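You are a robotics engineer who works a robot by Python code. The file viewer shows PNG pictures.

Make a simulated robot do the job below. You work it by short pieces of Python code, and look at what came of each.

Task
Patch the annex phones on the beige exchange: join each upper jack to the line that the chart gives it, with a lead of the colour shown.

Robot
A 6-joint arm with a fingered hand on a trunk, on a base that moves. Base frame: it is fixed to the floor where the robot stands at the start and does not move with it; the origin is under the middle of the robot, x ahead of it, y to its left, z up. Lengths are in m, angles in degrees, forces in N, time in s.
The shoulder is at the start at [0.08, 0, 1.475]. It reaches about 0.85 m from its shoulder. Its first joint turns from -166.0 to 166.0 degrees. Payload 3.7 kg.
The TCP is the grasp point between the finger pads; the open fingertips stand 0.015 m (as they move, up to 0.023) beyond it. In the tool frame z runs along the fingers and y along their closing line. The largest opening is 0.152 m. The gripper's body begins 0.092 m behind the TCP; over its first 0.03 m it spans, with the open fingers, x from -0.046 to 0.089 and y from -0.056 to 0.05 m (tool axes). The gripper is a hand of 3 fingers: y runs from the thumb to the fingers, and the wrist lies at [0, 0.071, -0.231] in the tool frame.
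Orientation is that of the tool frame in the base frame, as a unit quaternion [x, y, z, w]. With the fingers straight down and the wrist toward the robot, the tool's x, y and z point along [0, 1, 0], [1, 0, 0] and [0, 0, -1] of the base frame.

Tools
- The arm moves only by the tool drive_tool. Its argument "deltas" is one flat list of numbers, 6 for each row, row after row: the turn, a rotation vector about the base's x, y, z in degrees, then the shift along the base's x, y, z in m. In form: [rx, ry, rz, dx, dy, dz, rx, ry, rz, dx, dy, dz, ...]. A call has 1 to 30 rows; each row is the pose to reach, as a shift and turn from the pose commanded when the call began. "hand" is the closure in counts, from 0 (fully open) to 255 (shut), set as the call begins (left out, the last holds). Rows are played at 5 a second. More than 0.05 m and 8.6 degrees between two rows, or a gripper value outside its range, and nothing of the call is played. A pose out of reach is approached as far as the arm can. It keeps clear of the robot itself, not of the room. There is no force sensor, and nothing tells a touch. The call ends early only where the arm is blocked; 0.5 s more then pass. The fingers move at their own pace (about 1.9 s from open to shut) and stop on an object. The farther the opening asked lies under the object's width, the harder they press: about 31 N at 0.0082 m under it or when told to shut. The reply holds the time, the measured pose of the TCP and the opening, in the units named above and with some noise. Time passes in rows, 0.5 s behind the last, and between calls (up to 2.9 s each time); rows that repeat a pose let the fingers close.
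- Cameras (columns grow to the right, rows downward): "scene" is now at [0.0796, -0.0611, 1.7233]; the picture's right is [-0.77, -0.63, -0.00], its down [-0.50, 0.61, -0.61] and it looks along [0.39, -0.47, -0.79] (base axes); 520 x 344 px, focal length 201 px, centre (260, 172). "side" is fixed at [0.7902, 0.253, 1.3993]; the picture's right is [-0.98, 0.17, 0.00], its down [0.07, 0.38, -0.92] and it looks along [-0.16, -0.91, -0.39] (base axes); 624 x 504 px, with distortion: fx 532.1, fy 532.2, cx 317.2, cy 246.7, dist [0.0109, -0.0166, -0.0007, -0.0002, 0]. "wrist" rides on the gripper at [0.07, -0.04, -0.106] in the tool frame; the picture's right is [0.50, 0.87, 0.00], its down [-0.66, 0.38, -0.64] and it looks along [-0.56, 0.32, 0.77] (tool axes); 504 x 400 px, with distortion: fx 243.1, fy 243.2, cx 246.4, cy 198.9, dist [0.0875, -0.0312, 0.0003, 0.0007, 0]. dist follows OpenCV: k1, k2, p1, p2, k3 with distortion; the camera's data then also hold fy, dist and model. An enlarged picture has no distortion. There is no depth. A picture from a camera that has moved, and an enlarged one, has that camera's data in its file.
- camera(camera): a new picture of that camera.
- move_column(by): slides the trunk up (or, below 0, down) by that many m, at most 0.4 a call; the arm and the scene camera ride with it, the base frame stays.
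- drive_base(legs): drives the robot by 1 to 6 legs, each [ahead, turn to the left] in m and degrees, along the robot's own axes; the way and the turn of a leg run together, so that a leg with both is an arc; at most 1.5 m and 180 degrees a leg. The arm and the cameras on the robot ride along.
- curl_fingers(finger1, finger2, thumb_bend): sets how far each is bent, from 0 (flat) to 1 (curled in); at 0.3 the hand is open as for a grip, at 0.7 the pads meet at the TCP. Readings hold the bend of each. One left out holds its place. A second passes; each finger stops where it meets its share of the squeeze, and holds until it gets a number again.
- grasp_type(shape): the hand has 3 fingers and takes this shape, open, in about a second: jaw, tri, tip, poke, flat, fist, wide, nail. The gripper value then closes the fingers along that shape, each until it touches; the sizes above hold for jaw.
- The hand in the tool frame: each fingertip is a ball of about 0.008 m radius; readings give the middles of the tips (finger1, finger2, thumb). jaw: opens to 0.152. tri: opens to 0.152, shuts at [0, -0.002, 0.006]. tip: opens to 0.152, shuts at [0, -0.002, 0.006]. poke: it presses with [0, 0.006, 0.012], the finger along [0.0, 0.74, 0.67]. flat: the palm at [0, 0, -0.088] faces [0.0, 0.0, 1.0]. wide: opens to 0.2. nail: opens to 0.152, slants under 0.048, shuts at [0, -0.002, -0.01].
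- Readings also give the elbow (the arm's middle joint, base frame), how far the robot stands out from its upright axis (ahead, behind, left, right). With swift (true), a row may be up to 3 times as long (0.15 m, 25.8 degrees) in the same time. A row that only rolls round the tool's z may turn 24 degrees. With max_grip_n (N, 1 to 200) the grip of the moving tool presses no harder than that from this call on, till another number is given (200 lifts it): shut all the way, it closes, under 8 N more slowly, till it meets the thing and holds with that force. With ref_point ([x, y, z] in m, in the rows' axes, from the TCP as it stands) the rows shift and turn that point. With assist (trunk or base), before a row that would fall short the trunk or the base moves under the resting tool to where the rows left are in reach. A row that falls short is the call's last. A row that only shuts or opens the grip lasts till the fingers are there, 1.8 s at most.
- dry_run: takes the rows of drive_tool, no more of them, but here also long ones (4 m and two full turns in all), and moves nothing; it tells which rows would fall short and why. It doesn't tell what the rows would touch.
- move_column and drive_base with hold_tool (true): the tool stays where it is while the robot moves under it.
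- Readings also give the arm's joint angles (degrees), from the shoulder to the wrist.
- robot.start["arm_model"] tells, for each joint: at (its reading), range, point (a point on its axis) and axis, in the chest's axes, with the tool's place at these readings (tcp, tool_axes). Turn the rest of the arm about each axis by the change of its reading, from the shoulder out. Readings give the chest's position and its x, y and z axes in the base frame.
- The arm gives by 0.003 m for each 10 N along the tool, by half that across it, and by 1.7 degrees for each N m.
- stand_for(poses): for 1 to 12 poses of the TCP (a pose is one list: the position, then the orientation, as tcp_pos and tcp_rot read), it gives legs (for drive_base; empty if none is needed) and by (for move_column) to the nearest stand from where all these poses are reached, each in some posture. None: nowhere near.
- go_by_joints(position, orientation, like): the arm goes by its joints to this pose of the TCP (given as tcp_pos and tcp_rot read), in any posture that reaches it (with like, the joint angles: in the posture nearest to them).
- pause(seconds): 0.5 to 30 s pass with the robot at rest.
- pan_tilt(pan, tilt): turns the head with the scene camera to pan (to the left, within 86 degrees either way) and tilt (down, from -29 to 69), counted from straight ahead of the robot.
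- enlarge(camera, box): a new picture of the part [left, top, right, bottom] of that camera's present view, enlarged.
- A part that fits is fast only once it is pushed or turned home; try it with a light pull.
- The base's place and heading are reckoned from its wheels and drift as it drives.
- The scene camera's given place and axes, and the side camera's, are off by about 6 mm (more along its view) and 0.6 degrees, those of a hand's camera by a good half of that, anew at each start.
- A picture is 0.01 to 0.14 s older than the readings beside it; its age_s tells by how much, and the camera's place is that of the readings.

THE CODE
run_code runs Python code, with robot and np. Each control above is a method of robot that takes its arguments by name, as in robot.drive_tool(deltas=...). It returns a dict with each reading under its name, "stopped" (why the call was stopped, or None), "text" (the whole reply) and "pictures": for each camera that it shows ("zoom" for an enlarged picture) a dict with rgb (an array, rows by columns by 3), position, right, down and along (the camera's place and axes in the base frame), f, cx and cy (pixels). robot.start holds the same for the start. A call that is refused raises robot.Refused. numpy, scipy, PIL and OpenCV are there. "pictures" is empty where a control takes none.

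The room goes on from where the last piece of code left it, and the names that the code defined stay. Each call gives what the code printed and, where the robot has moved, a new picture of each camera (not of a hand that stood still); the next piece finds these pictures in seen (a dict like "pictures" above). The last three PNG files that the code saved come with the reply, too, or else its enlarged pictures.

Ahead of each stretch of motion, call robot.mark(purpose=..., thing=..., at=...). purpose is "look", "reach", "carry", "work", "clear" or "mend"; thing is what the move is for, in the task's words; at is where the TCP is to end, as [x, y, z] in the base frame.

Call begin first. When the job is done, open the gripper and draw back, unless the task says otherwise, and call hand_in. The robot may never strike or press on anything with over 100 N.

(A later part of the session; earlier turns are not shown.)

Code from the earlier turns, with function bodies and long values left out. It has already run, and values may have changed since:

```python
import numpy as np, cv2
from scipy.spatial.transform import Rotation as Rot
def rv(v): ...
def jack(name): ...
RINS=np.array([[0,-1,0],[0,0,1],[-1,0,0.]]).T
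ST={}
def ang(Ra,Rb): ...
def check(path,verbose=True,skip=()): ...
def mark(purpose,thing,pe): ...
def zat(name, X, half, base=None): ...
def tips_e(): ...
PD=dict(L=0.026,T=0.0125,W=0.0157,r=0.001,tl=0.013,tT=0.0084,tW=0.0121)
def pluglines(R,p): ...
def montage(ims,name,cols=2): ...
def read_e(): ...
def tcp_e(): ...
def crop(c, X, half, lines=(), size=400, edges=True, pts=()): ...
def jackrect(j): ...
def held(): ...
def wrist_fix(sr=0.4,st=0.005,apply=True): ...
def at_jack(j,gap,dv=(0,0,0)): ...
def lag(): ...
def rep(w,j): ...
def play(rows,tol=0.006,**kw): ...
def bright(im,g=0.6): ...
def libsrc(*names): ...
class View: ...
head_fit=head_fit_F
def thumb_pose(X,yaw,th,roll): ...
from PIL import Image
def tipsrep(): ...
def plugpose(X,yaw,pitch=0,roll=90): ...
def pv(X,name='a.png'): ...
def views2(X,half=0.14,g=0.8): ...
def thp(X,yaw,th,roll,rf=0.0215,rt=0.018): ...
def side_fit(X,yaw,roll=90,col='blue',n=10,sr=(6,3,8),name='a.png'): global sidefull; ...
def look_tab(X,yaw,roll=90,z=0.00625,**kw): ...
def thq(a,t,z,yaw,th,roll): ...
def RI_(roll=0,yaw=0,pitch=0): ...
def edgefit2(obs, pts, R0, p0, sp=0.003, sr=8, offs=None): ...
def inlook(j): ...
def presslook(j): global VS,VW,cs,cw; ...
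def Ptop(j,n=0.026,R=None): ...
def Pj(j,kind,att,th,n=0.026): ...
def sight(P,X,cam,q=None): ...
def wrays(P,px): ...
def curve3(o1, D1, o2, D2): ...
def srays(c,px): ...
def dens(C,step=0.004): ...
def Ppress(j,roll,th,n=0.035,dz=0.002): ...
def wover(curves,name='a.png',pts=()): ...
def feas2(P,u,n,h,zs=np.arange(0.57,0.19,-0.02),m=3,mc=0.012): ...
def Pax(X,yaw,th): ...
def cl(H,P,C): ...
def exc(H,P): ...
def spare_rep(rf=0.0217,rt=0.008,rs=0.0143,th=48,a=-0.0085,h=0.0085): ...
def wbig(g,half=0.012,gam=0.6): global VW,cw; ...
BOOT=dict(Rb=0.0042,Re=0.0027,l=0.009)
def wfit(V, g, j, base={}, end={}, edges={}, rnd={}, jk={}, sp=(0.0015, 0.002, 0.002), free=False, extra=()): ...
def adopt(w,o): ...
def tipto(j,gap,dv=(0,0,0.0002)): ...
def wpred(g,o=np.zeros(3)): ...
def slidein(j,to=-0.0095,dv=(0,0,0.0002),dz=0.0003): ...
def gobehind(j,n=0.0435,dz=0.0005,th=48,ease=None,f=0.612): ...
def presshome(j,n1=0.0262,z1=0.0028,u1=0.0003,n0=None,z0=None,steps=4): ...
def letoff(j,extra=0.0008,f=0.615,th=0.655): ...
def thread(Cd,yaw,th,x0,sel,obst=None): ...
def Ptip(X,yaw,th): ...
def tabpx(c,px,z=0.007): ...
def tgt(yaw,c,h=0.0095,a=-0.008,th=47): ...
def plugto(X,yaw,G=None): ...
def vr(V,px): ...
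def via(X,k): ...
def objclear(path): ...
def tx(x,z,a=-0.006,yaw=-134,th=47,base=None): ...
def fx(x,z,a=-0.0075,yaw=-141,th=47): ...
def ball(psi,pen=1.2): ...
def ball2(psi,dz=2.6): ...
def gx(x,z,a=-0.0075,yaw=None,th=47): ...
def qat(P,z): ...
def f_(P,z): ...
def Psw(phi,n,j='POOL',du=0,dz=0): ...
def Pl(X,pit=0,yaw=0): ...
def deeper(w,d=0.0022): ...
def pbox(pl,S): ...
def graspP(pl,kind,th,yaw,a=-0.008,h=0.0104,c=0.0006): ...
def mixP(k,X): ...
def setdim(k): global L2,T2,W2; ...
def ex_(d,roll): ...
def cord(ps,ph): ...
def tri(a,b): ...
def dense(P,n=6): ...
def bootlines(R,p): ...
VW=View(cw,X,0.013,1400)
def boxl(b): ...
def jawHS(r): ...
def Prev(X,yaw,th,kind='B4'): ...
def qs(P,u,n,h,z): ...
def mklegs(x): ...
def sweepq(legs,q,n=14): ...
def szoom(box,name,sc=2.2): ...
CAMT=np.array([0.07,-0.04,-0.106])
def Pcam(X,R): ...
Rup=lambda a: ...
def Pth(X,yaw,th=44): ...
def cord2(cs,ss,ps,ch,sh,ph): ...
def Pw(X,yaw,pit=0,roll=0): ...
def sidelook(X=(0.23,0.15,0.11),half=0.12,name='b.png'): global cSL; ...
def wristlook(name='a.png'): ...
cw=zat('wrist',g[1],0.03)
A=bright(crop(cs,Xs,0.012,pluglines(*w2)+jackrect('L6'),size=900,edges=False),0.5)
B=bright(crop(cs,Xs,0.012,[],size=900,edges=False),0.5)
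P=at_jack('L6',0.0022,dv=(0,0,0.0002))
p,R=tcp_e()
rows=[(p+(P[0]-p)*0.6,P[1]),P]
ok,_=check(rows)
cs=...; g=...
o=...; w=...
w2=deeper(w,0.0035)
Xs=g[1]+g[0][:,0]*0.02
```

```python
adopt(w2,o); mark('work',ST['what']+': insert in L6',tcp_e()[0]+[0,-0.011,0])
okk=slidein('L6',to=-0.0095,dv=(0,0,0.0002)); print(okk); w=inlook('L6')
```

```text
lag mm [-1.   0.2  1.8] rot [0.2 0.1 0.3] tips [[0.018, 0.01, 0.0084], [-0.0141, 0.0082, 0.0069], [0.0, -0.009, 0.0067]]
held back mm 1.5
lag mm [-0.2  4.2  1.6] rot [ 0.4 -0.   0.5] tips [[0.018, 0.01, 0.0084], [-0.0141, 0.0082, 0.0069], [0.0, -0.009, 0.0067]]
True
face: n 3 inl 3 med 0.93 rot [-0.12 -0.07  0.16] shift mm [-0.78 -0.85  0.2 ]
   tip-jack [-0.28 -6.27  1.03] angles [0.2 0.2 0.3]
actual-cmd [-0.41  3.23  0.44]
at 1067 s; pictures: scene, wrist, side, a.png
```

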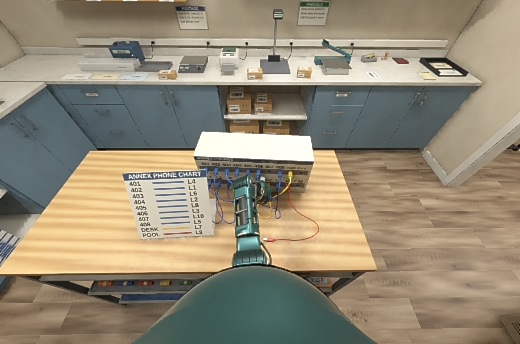

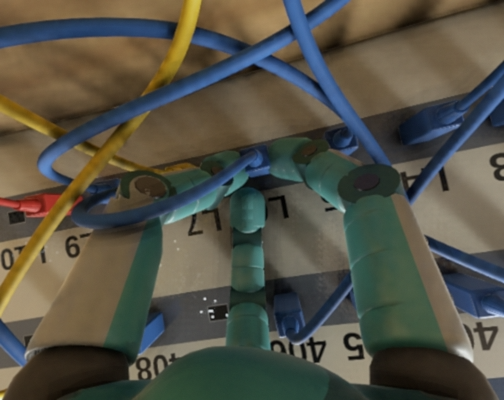

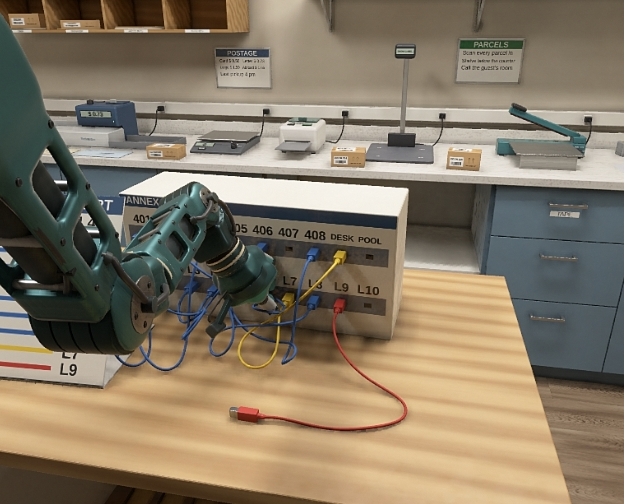

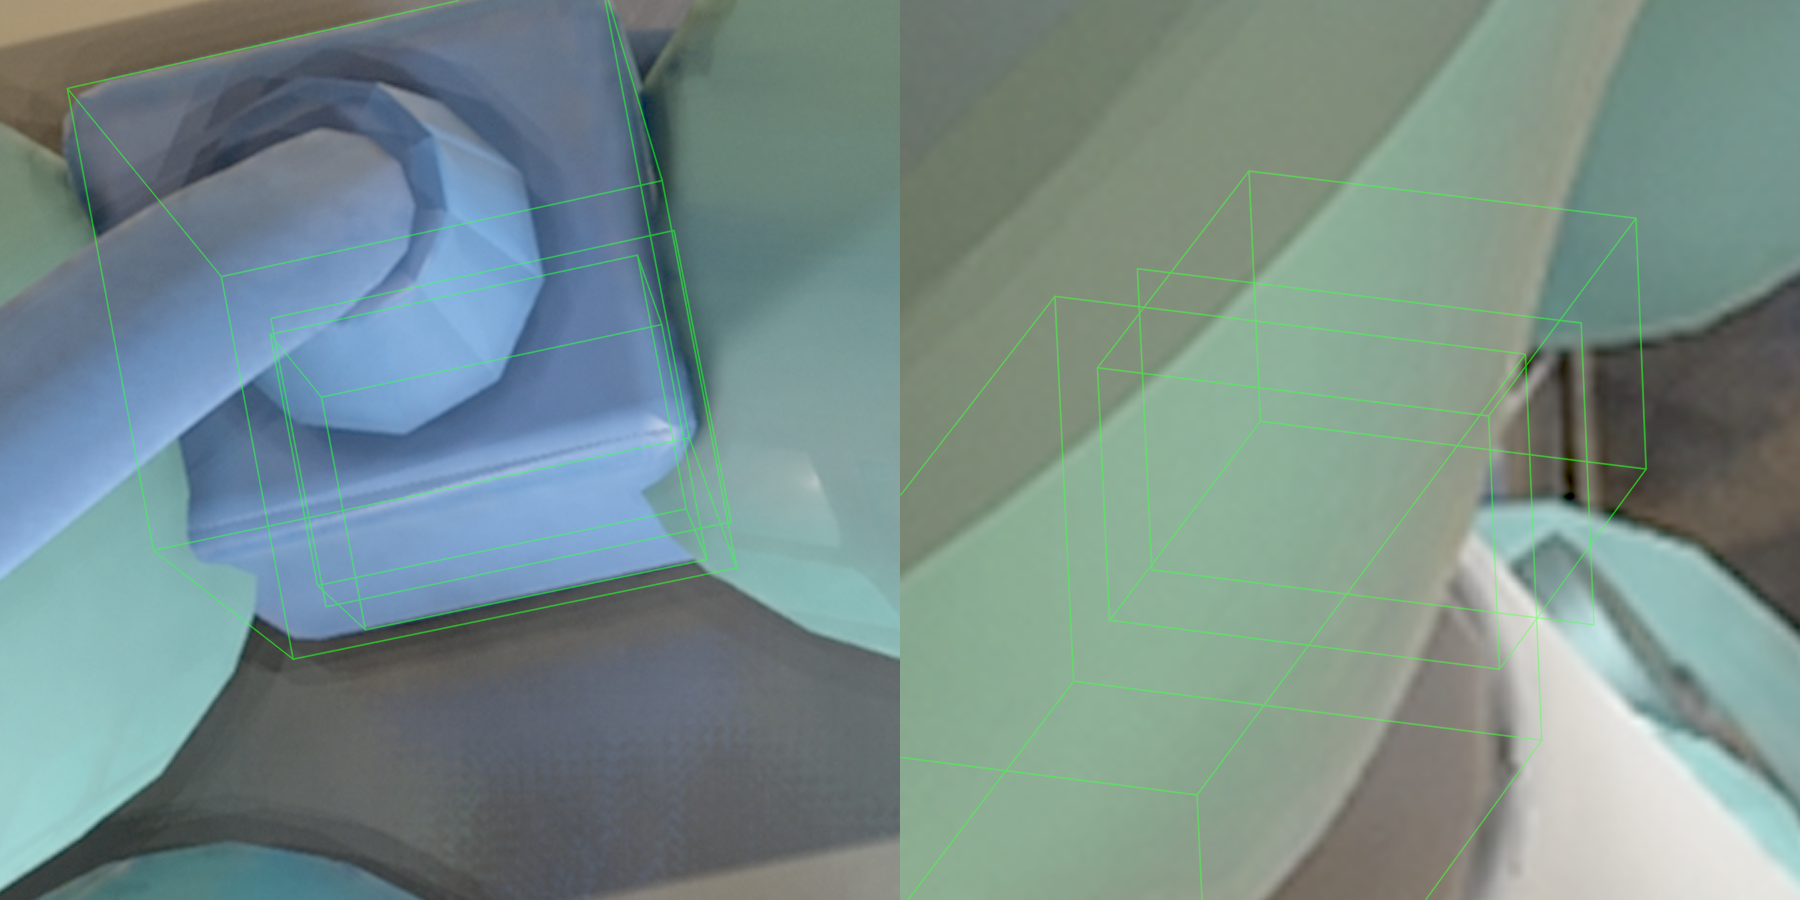

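```python
wristlook('a.png'); sidelook((0.20,0.06,0.07),0.07,'b.png')
```

```text
at 1067 s; pictures: a.png, b.png
```

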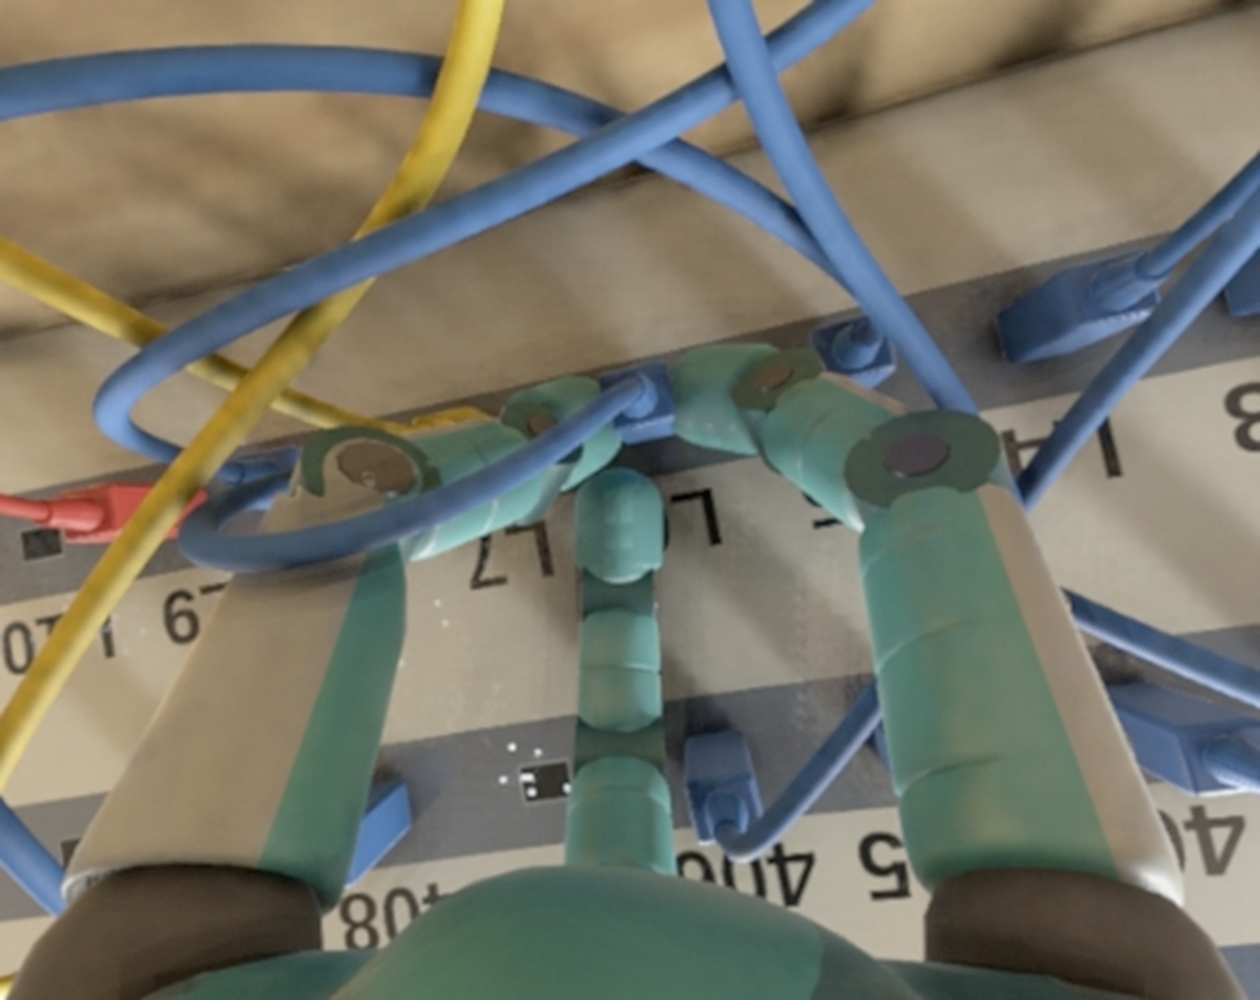

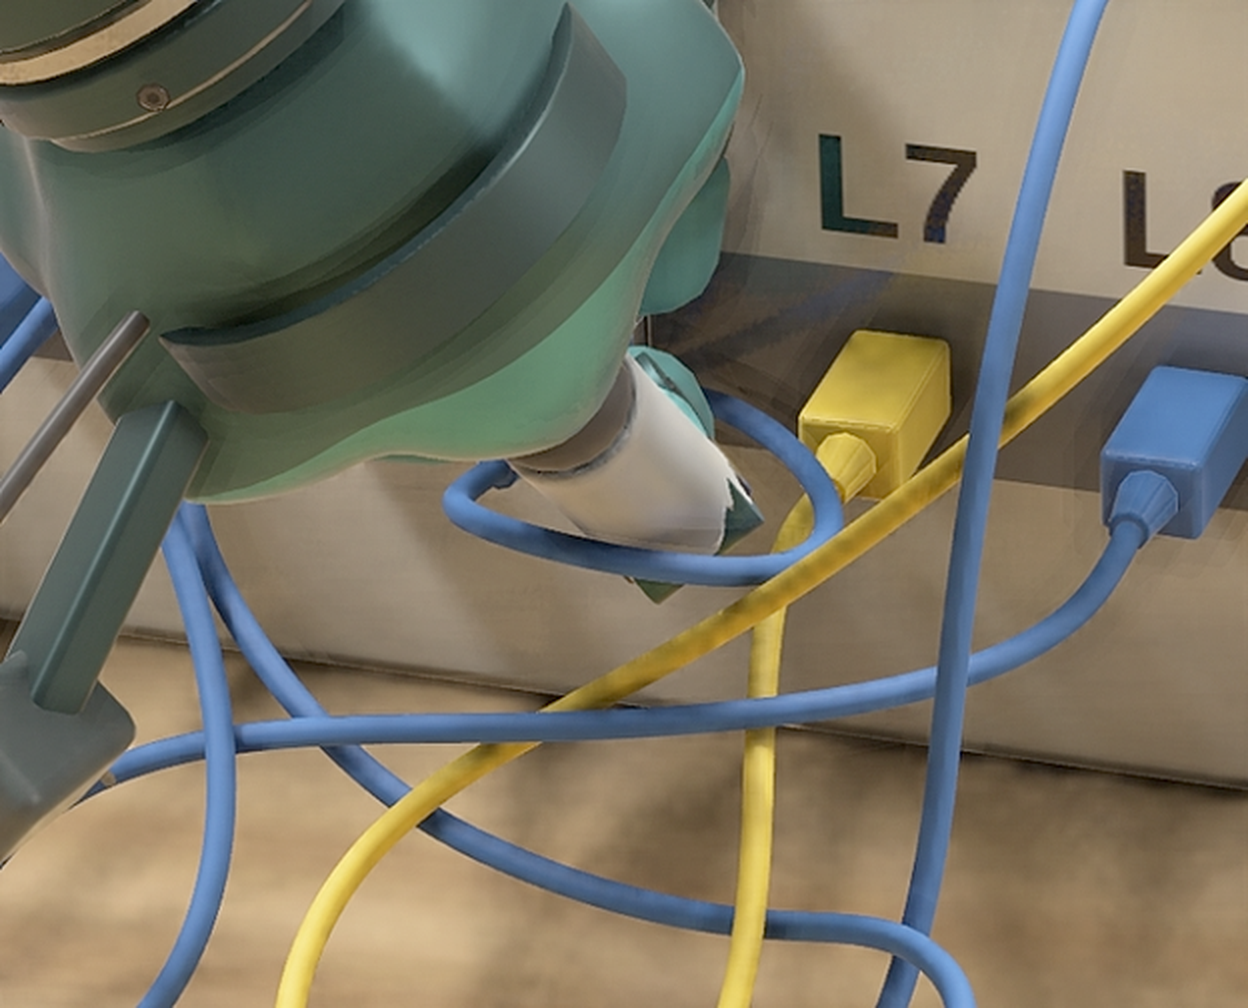

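```python
gobehind('L6',n=0.045,dz=-0.0002,f=0.607); presslook('L6'); sidelook((0.20,0.06,0.07),0.07,'b.png')
```

```text
face: n 4 inl 4 med 0.28 rot [-0.02 -0.03  0.01] shift mm [-0.35  0.81  0.81]
roll 13 turn 4.0 gp now [-5.5 30.   6.2]
ok qmin [ -6.  20.  76. -30. -85. -30.] qmax [ -6.  22.  78. -29. -83. -27.] end [ -6.  20.  78. -29. -83. -30.] jump 2.1 {'table': 49, 'exch': 14, 'chart': 118, 'plugs': 1}
lag mm [-0.4 -2.4  0.5] rot [ 0.1 -0.2 -0.1] tips [[0.0231, 0.0139, 0.0056], [-0.0141, 0.0082, 0.0069], [0.0006, -0.0163, 0.0064]]
face: n 5 inl 5 med 0.2 rot [-0.04  0.08 -0.03] shift mm [-0.22  1.11 -0.98]
gp-jack [ 0.5 43.5 -0.8] cmd [ 1.2 44.8 -0.4]
at 1070 s; pictures: scene, wrist, side, a.png, b.png
```

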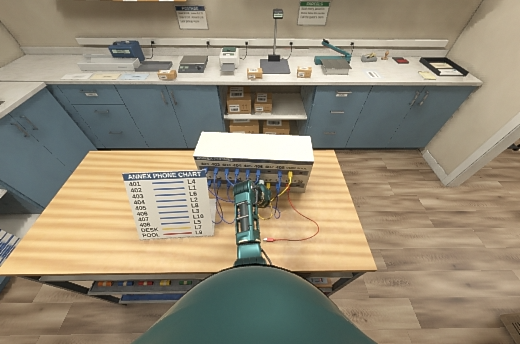

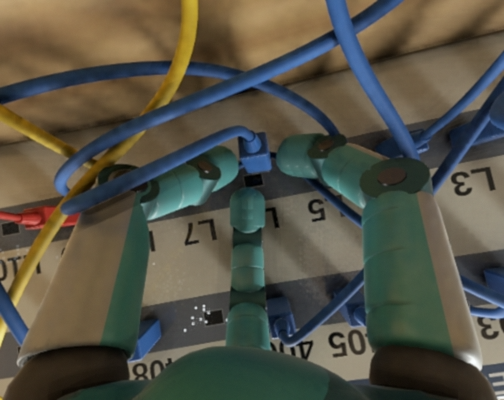

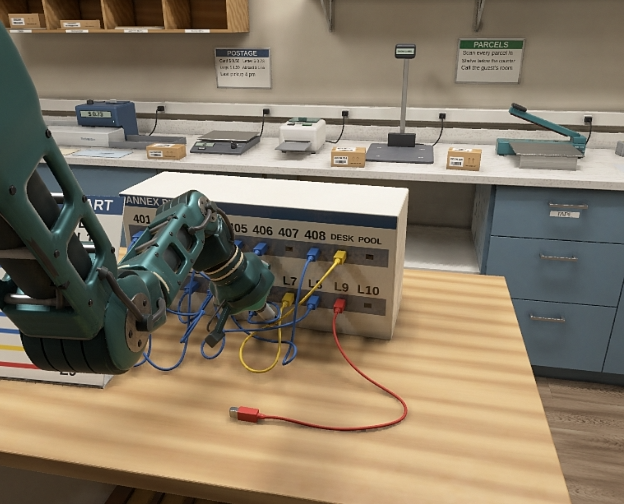

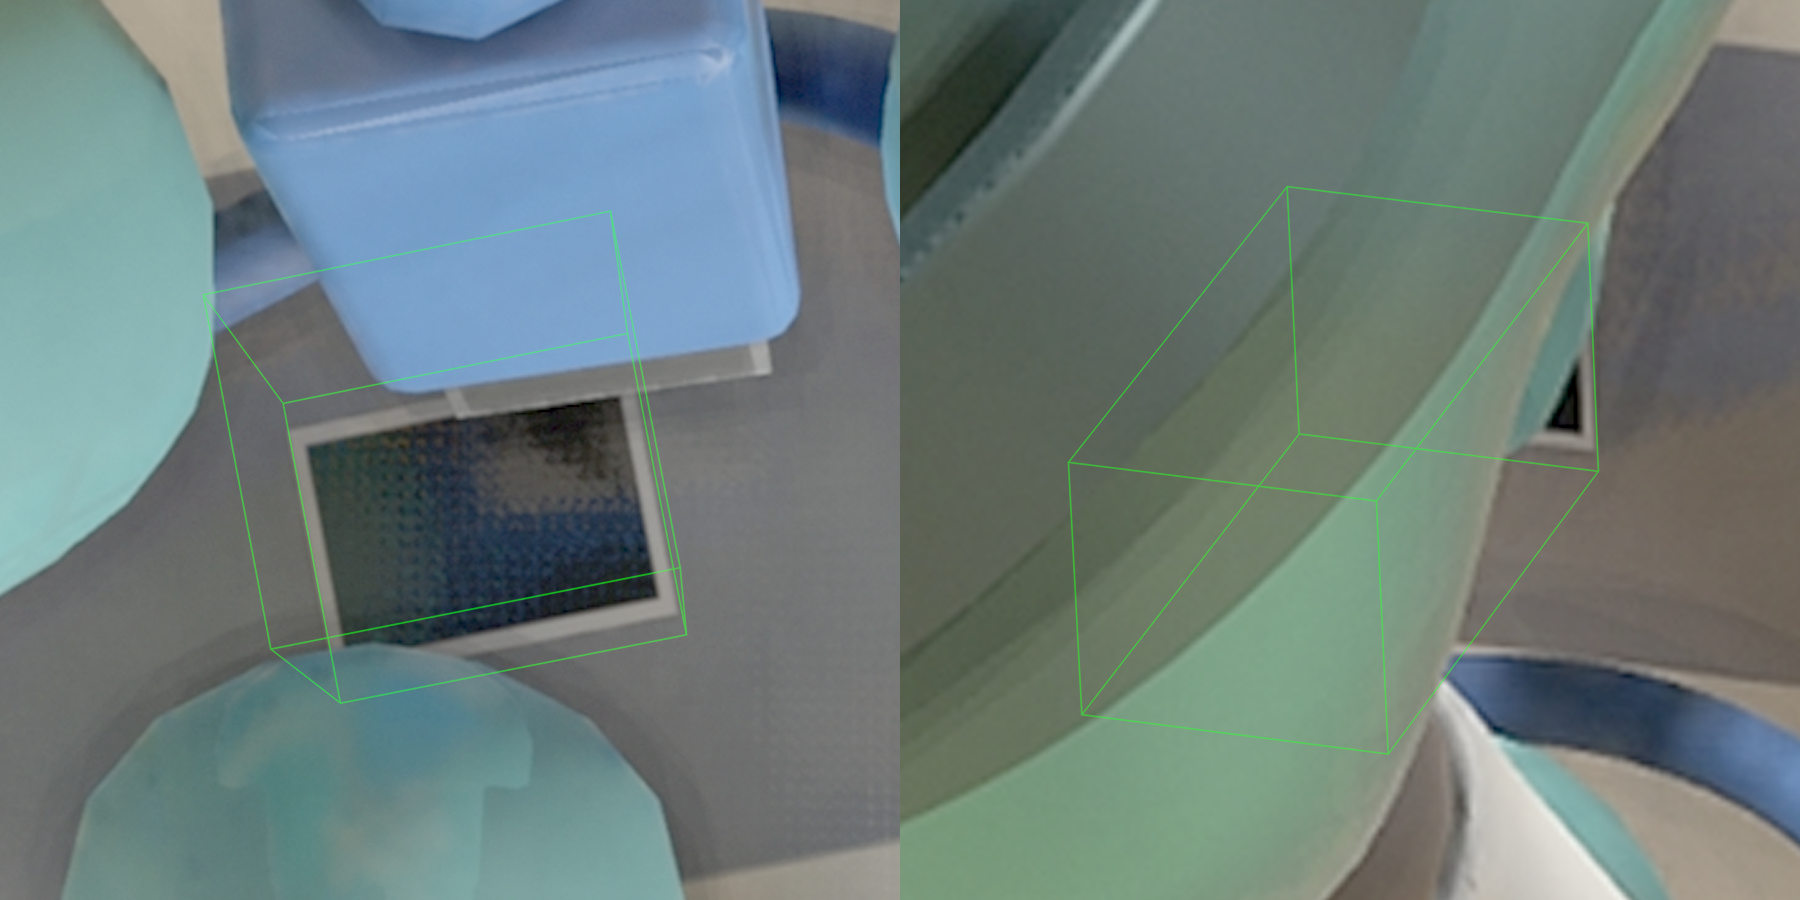

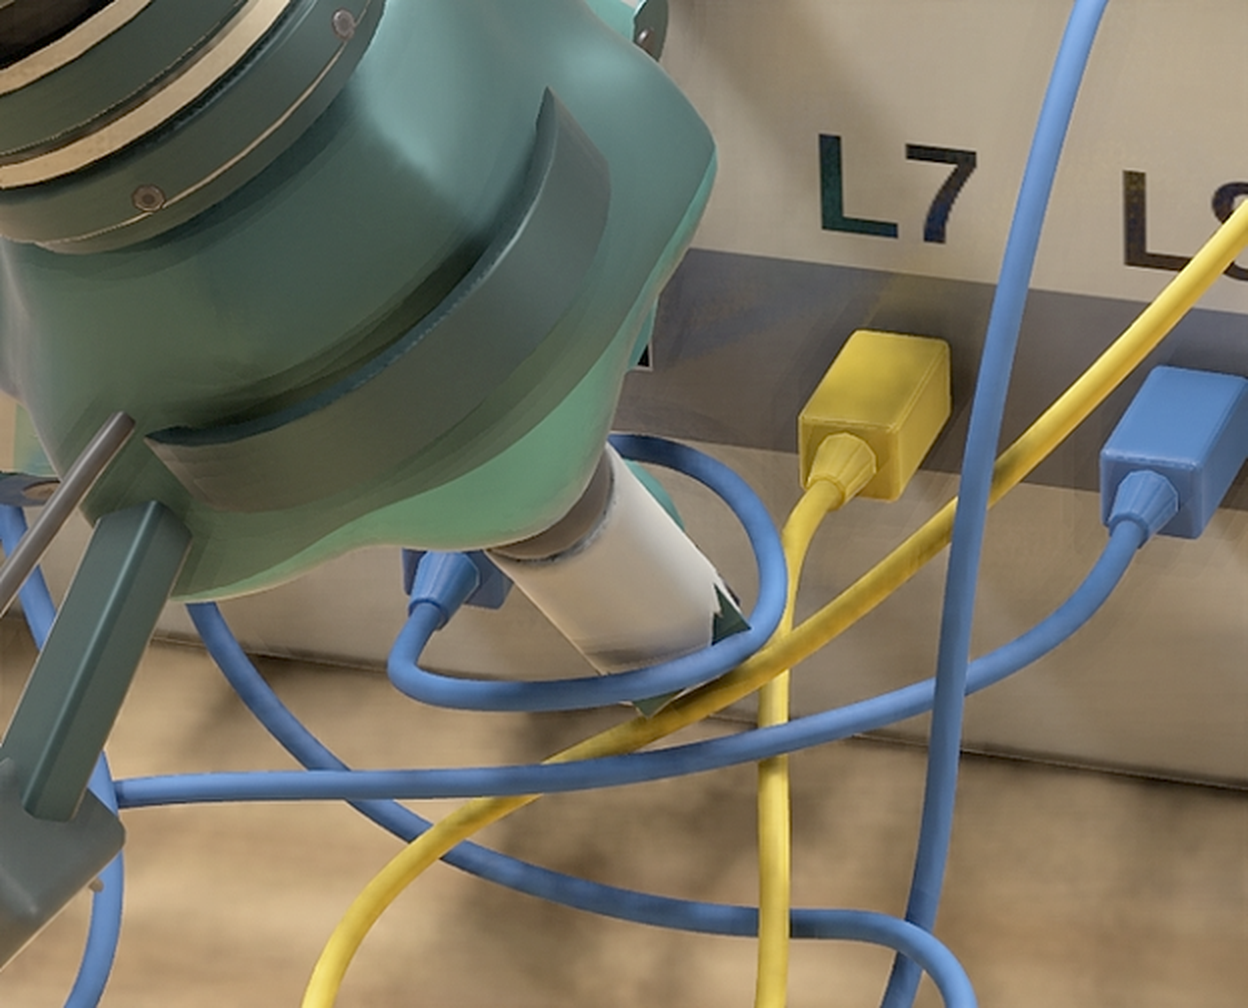

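```python
ST['cmd']=read_e(); wrist_fix(sr=0.4,st=0.003)
g=(RINS,jack('L6')+[0.003,0.03,-0.007]); wbig(g,half=0.02)
Xs=g[1]+[0,0.018,0]; cs=zat('side',Xs,0.03); VS=View(cs,Xs,0.02,1000)
Image.fromarray(bright(crop(cs,Xs,0.02,[],size=1000,edges=False),0.6)).save('b.png')
print((tips_e()-jack('L6'))*1e3); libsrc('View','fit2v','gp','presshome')
```

```text
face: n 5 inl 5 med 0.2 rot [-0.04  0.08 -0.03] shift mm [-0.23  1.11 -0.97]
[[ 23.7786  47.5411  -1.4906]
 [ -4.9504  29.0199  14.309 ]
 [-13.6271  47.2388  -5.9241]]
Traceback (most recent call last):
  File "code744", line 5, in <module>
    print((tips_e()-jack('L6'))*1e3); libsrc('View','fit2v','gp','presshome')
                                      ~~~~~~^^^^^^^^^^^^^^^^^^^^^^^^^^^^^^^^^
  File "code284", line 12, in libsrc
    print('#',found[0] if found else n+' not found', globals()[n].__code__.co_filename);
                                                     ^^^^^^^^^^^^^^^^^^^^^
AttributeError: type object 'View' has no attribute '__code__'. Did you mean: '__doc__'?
at 1070 s; pictures: a.png, b.png
```

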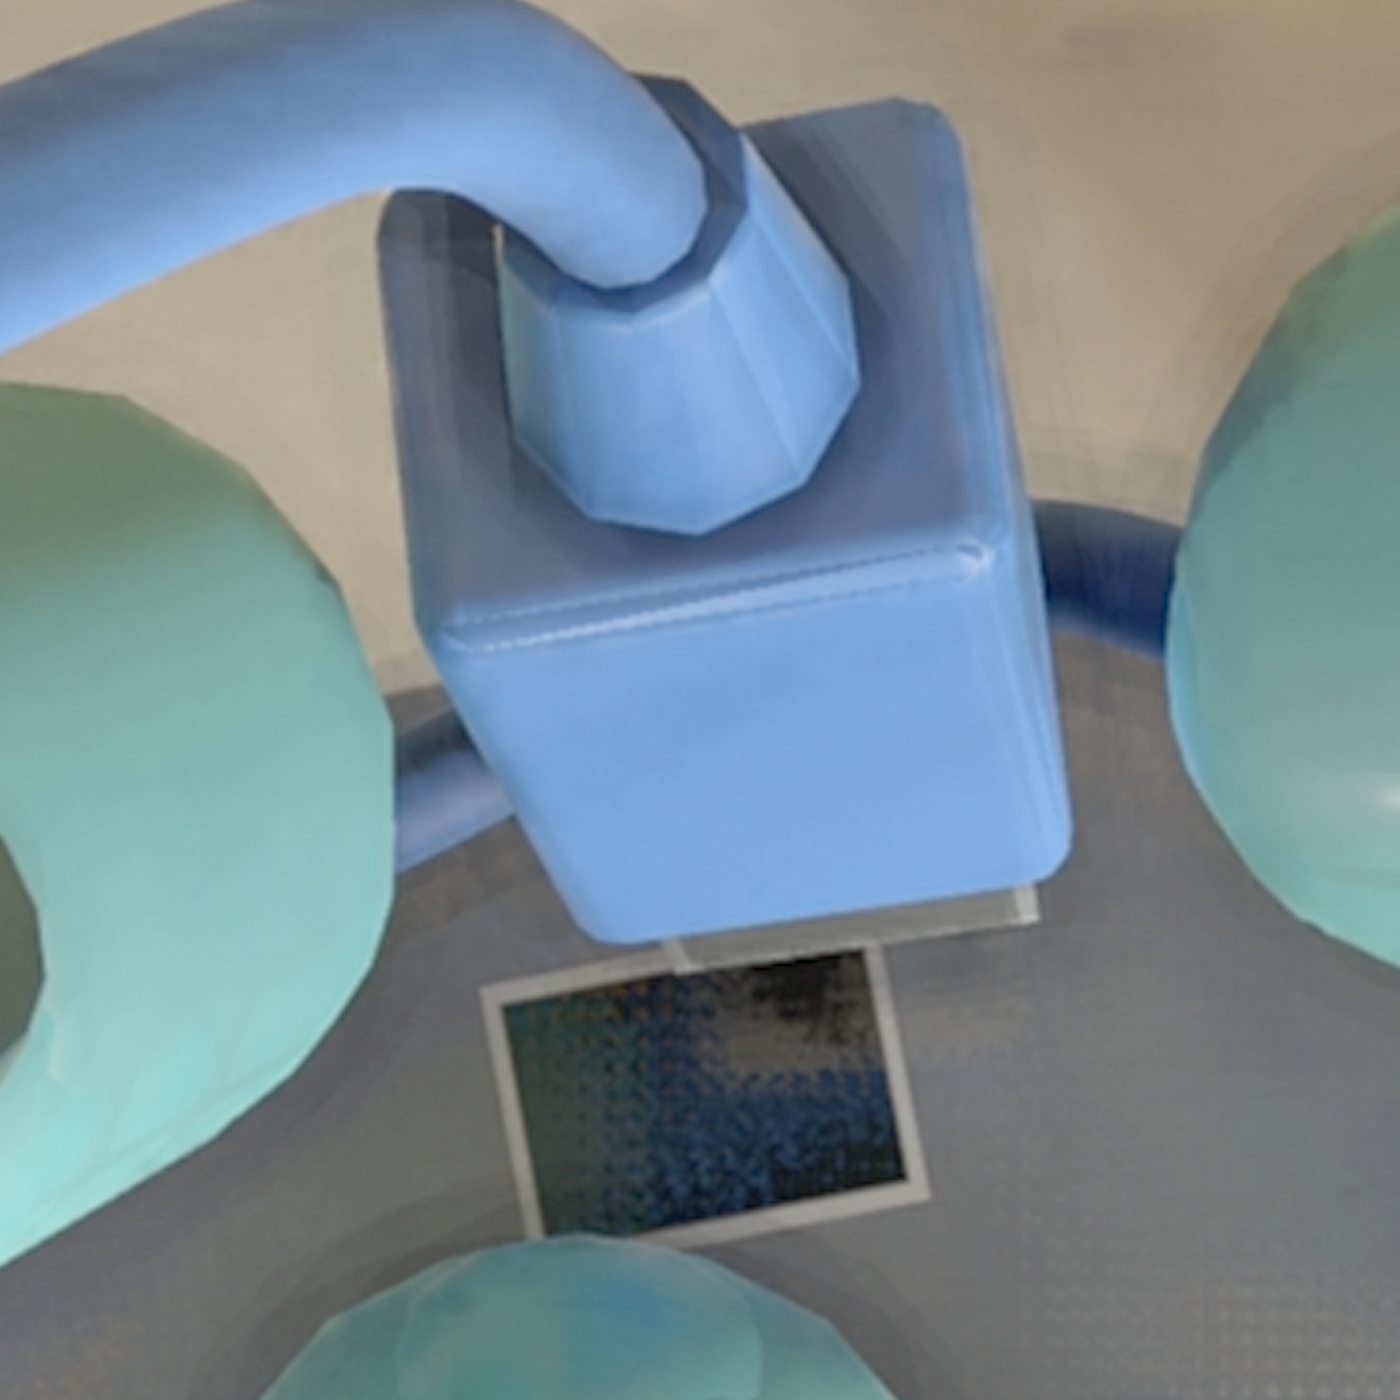

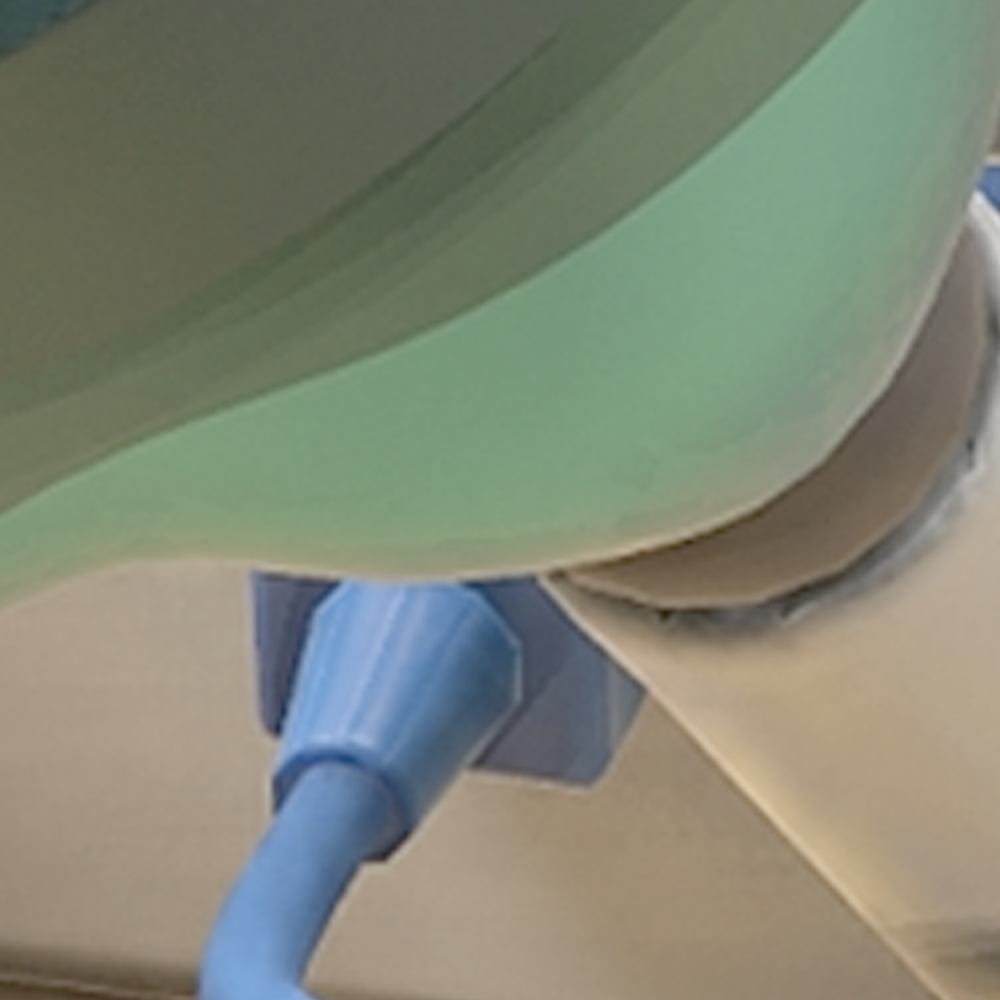

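```python
g=(RINS@rv([0,0,0]),jack('L6')+[0.003,0.035,-0.009])
kw=dict(base={0:(700,535),1:(590,518),2:(517,445),-1:(805,483),-2:(860,380),-3:(848,278)},end={0:(632,323),1:(545,305),-1:(712,280),-2:(748,210),-3:(742,132),-4:(688,78)},edges={'--0':[(770,120),(880,100)],'++0':[(640,942),(1030,883)],'-0+':[(380,260),(412,600)],'0++':[(450,675),(570,905)]},jk={(-1,-1,1):(480,988),(-1,-1,0):(503,1007),(1,1,1):(932,1197),(1,1,0):(910,1180)},sp=(0.01,0.01,0.01))
w,o=wfit(VW,g,'L6',**kw); w,o=wfit(VW,w,'L6',**kw)
ims=[]
for d in (0.002,0.0035):
    w2=deeper(w,d); rep(w2,'L6'); ims.append(bright(crop(cs,Xs,0.02,pluglines(*w2)+bootlines(*w2),size=800,edges=False),0.6))
montage(ims,'b.png'); print('centre',(w2[1]-jack('L6'))*1e3); print(w2[0].round(3))
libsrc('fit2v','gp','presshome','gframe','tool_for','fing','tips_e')
```

```text
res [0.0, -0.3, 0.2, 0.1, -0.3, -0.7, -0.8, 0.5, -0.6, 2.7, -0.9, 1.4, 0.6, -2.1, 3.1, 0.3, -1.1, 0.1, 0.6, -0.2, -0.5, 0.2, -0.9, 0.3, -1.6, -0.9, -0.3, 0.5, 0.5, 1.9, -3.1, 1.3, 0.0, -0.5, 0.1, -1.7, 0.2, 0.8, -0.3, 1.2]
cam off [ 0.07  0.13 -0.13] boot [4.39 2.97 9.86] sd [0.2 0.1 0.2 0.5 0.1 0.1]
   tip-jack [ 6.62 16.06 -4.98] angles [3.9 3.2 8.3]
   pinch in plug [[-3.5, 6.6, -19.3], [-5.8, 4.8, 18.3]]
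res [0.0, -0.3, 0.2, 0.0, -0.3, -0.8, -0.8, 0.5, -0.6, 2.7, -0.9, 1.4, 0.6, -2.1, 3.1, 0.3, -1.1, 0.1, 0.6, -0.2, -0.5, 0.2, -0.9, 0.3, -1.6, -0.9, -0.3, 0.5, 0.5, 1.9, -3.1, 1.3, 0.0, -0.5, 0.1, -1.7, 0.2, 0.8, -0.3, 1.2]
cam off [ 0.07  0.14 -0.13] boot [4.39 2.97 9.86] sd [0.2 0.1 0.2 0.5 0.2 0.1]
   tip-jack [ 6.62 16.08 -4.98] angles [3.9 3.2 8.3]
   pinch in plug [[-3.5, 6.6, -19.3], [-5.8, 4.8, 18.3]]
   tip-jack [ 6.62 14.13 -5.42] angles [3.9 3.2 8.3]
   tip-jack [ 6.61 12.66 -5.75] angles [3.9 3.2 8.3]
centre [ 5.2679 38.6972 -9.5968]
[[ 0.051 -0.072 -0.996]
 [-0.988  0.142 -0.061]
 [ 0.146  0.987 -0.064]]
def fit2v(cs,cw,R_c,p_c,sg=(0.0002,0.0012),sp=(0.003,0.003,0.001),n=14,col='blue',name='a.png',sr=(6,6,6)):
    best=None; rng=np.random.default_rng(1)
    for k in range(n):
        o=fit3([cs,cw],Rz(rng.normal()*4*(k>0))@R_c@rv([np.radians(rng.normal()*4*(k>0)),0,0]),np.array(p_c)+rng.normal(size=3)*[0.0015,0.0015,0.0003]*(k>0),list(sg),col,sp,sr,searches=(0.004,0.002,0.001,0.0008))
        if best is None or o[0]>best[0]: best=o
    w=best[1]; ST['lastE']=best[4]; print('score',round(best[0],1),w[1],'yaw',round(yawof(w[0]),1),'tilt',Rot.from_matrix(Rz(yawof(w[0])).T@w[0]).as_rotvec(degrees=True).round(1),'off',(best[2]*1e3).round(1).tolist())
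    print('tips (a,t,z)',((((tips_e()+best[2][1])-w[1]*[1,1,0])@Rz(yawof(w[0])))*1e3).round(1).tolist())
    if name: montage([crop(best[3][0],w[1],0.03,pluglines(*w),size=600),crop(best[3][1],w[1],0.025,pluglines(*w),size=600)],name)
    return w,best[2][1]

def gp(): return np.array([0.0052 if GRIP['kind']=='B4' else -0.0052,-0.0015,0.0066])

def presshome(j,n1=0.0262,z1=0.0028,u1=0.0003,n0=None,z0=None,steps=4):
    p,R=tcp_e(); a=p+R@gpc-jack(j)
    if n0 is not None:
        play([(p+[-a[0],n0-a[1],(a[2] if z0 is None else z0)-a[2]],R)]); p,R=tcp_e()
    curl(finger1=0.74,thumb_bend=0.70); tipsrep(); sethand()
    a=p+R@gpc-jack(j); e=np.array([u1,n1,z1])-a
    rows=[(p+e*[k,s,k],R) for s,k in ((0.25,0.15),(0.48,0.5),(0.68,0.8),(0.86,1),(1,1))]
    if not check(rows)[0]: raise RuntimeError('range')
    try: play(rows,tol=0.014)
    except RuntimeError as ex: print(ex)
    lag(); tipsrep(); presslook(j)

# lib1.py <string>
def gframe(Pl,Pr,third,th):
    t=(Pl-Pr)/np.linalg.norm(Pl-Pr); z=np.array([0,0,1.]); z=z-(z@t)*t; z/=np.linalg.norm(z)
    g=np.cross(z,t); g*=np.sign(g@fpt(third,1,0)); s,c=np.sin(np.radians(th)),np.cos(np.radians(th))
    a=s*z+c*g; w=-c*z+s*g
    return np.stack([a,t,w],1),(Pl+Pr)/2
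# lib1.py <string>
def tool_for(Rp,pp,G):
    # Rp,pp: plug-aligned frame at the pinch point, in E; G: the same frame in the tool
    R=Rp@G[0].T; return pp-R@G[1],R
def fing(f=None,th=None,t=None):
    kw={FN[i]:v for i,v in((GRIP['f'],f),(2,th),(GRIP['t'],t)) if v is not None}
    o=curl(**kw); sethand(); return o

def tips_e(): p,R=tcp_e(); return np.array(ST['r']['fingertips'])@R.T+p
at 1070 s; pictures: b.png
```

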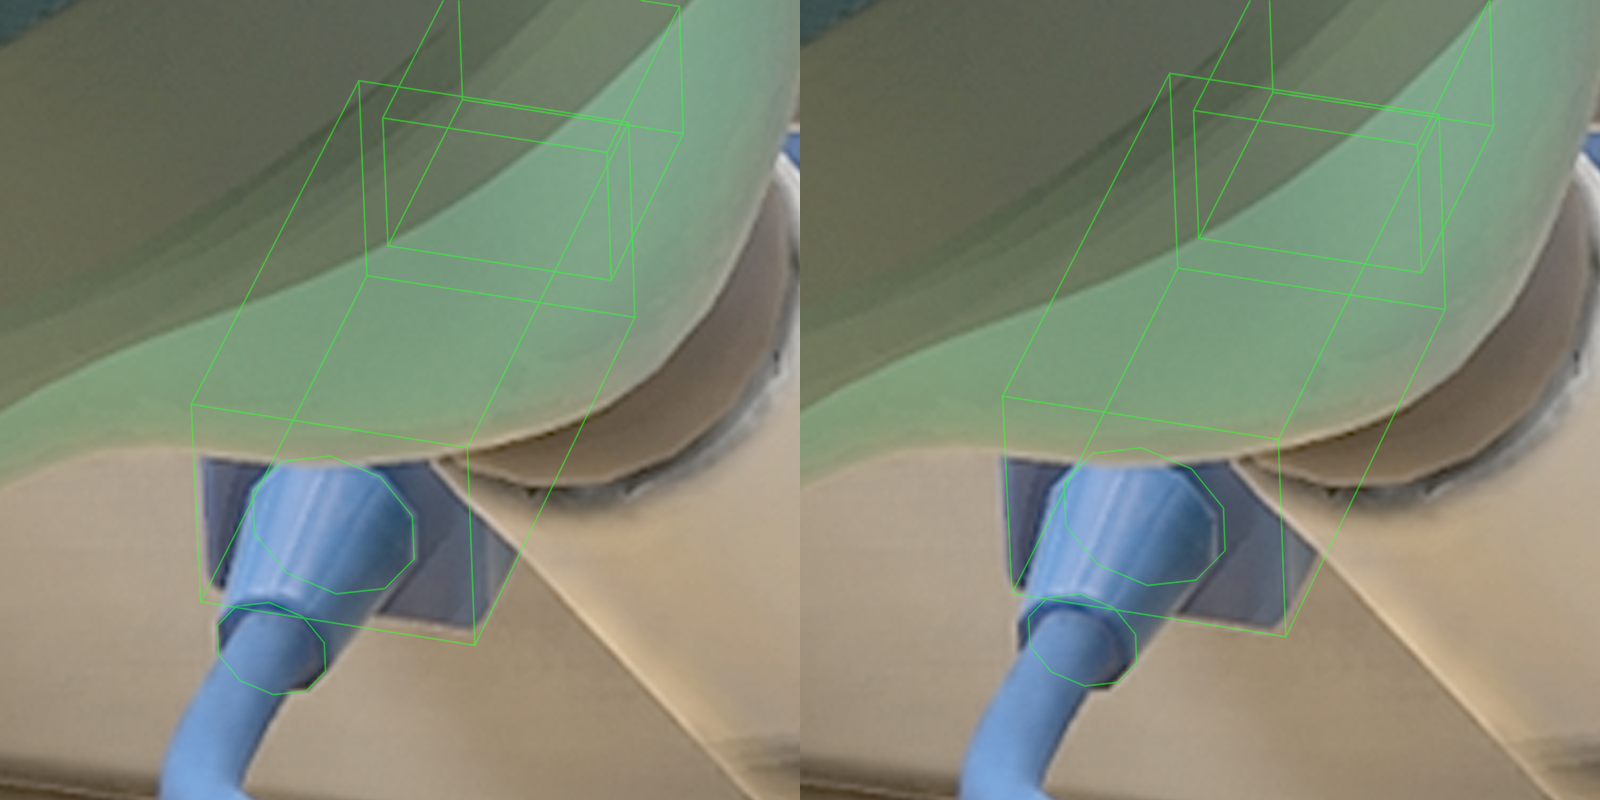

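```python
w2=deeper(w,0.00275); p,R=tcp_e(); Tc=np.array([[0.018,0.01,0.0084],[0,-0.009,0.0067]])
print('closed tips in plug now',(((Tc@R.T+p+o)-w2[1])@w2[0]*1e3).round(1)); print('before',((Tc-ST['G'][1])@ST['G'][0]*1e3).round(1))
Rt=w2[0]@rv([0,0,np.radians(-4.5)])@ST['G'][0].T; print('turn',ang(Rt,R),Rot.from_matrix(Rt@R.T).as_rotvec(degrees=True).round(1))
pt=w2[1]+w2[0]@[-0.007,0.0008,0.0005]-o-Rt@Tc.mean(0); print((pt-p)*1e3)
rows=[(p+(pt-p)*0.5,rv(Rot.from_matrix(Rt@R.T).as_rotvec()*0.5)@R),(pt,Rt)]; ok,_=check(rows)
print('cam',(p+R@CAMT)*1e3,(pt+Rt@CAMT)*1e3)
if ok and ang(Rt,R)<9:
    mark('mend',ST['what']+': pinch the plug again',pt); play(rows); lag()
    wrist_fix(sr=0.4,st=0.003); g=w2; wbig(g,half=0.02)
    Xs=g[1]+[0,0.012,0]; cs=zat('side',Xs,0.03); VS=View(cs,Xs,0.02,1000)
    Image.fromarray(bright(crop(cs,Xs,0.02,pluglines(*g)+bootlines(*g),size=800,edges=False),0.6)).save('b.png')
```

```text
closed tips in plug now [[ -3.4   6.3 -13.2]
 [ -4.    8.8  12.9]]
before [[ -9.7   2.7 -13.2]
 [-10.8   3.6  13. ]]
turn 5.214142478800703 [-3.7 -3.6 -0.6]
[-0.8539  2.9329 -7.7526]
ok qmin [ -5.  17.  79. -27. -81. -29.] qmax [ -4.  18.  79. -26. -78. -27.] end [ -4.  17.  79. -26. -78. -27.] jump 2.8 {'table': 39, 'exch': 23, 'chart': 130, 'plugs': 10}
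cam [232.2334 177.2042  82.7604] [232.1882 180.6221  67.0717]
lag mm [ 1.   1.1 -0.4] rot [ 0.  -0.1  0.2] tips [[0.0235, 0.0134, 0.0061], [-0.0141, 0.0082, 0.0069], [0.0006, -0.0163, 0.0064]]
face: n 6 inl 6 med 0.21 rot [-0.04 -0.1   0.05] shift mm [ 0.84  0.94 -0.41]
at 1071 s; pictures: scene, wrist, side, a.png, b.png
```

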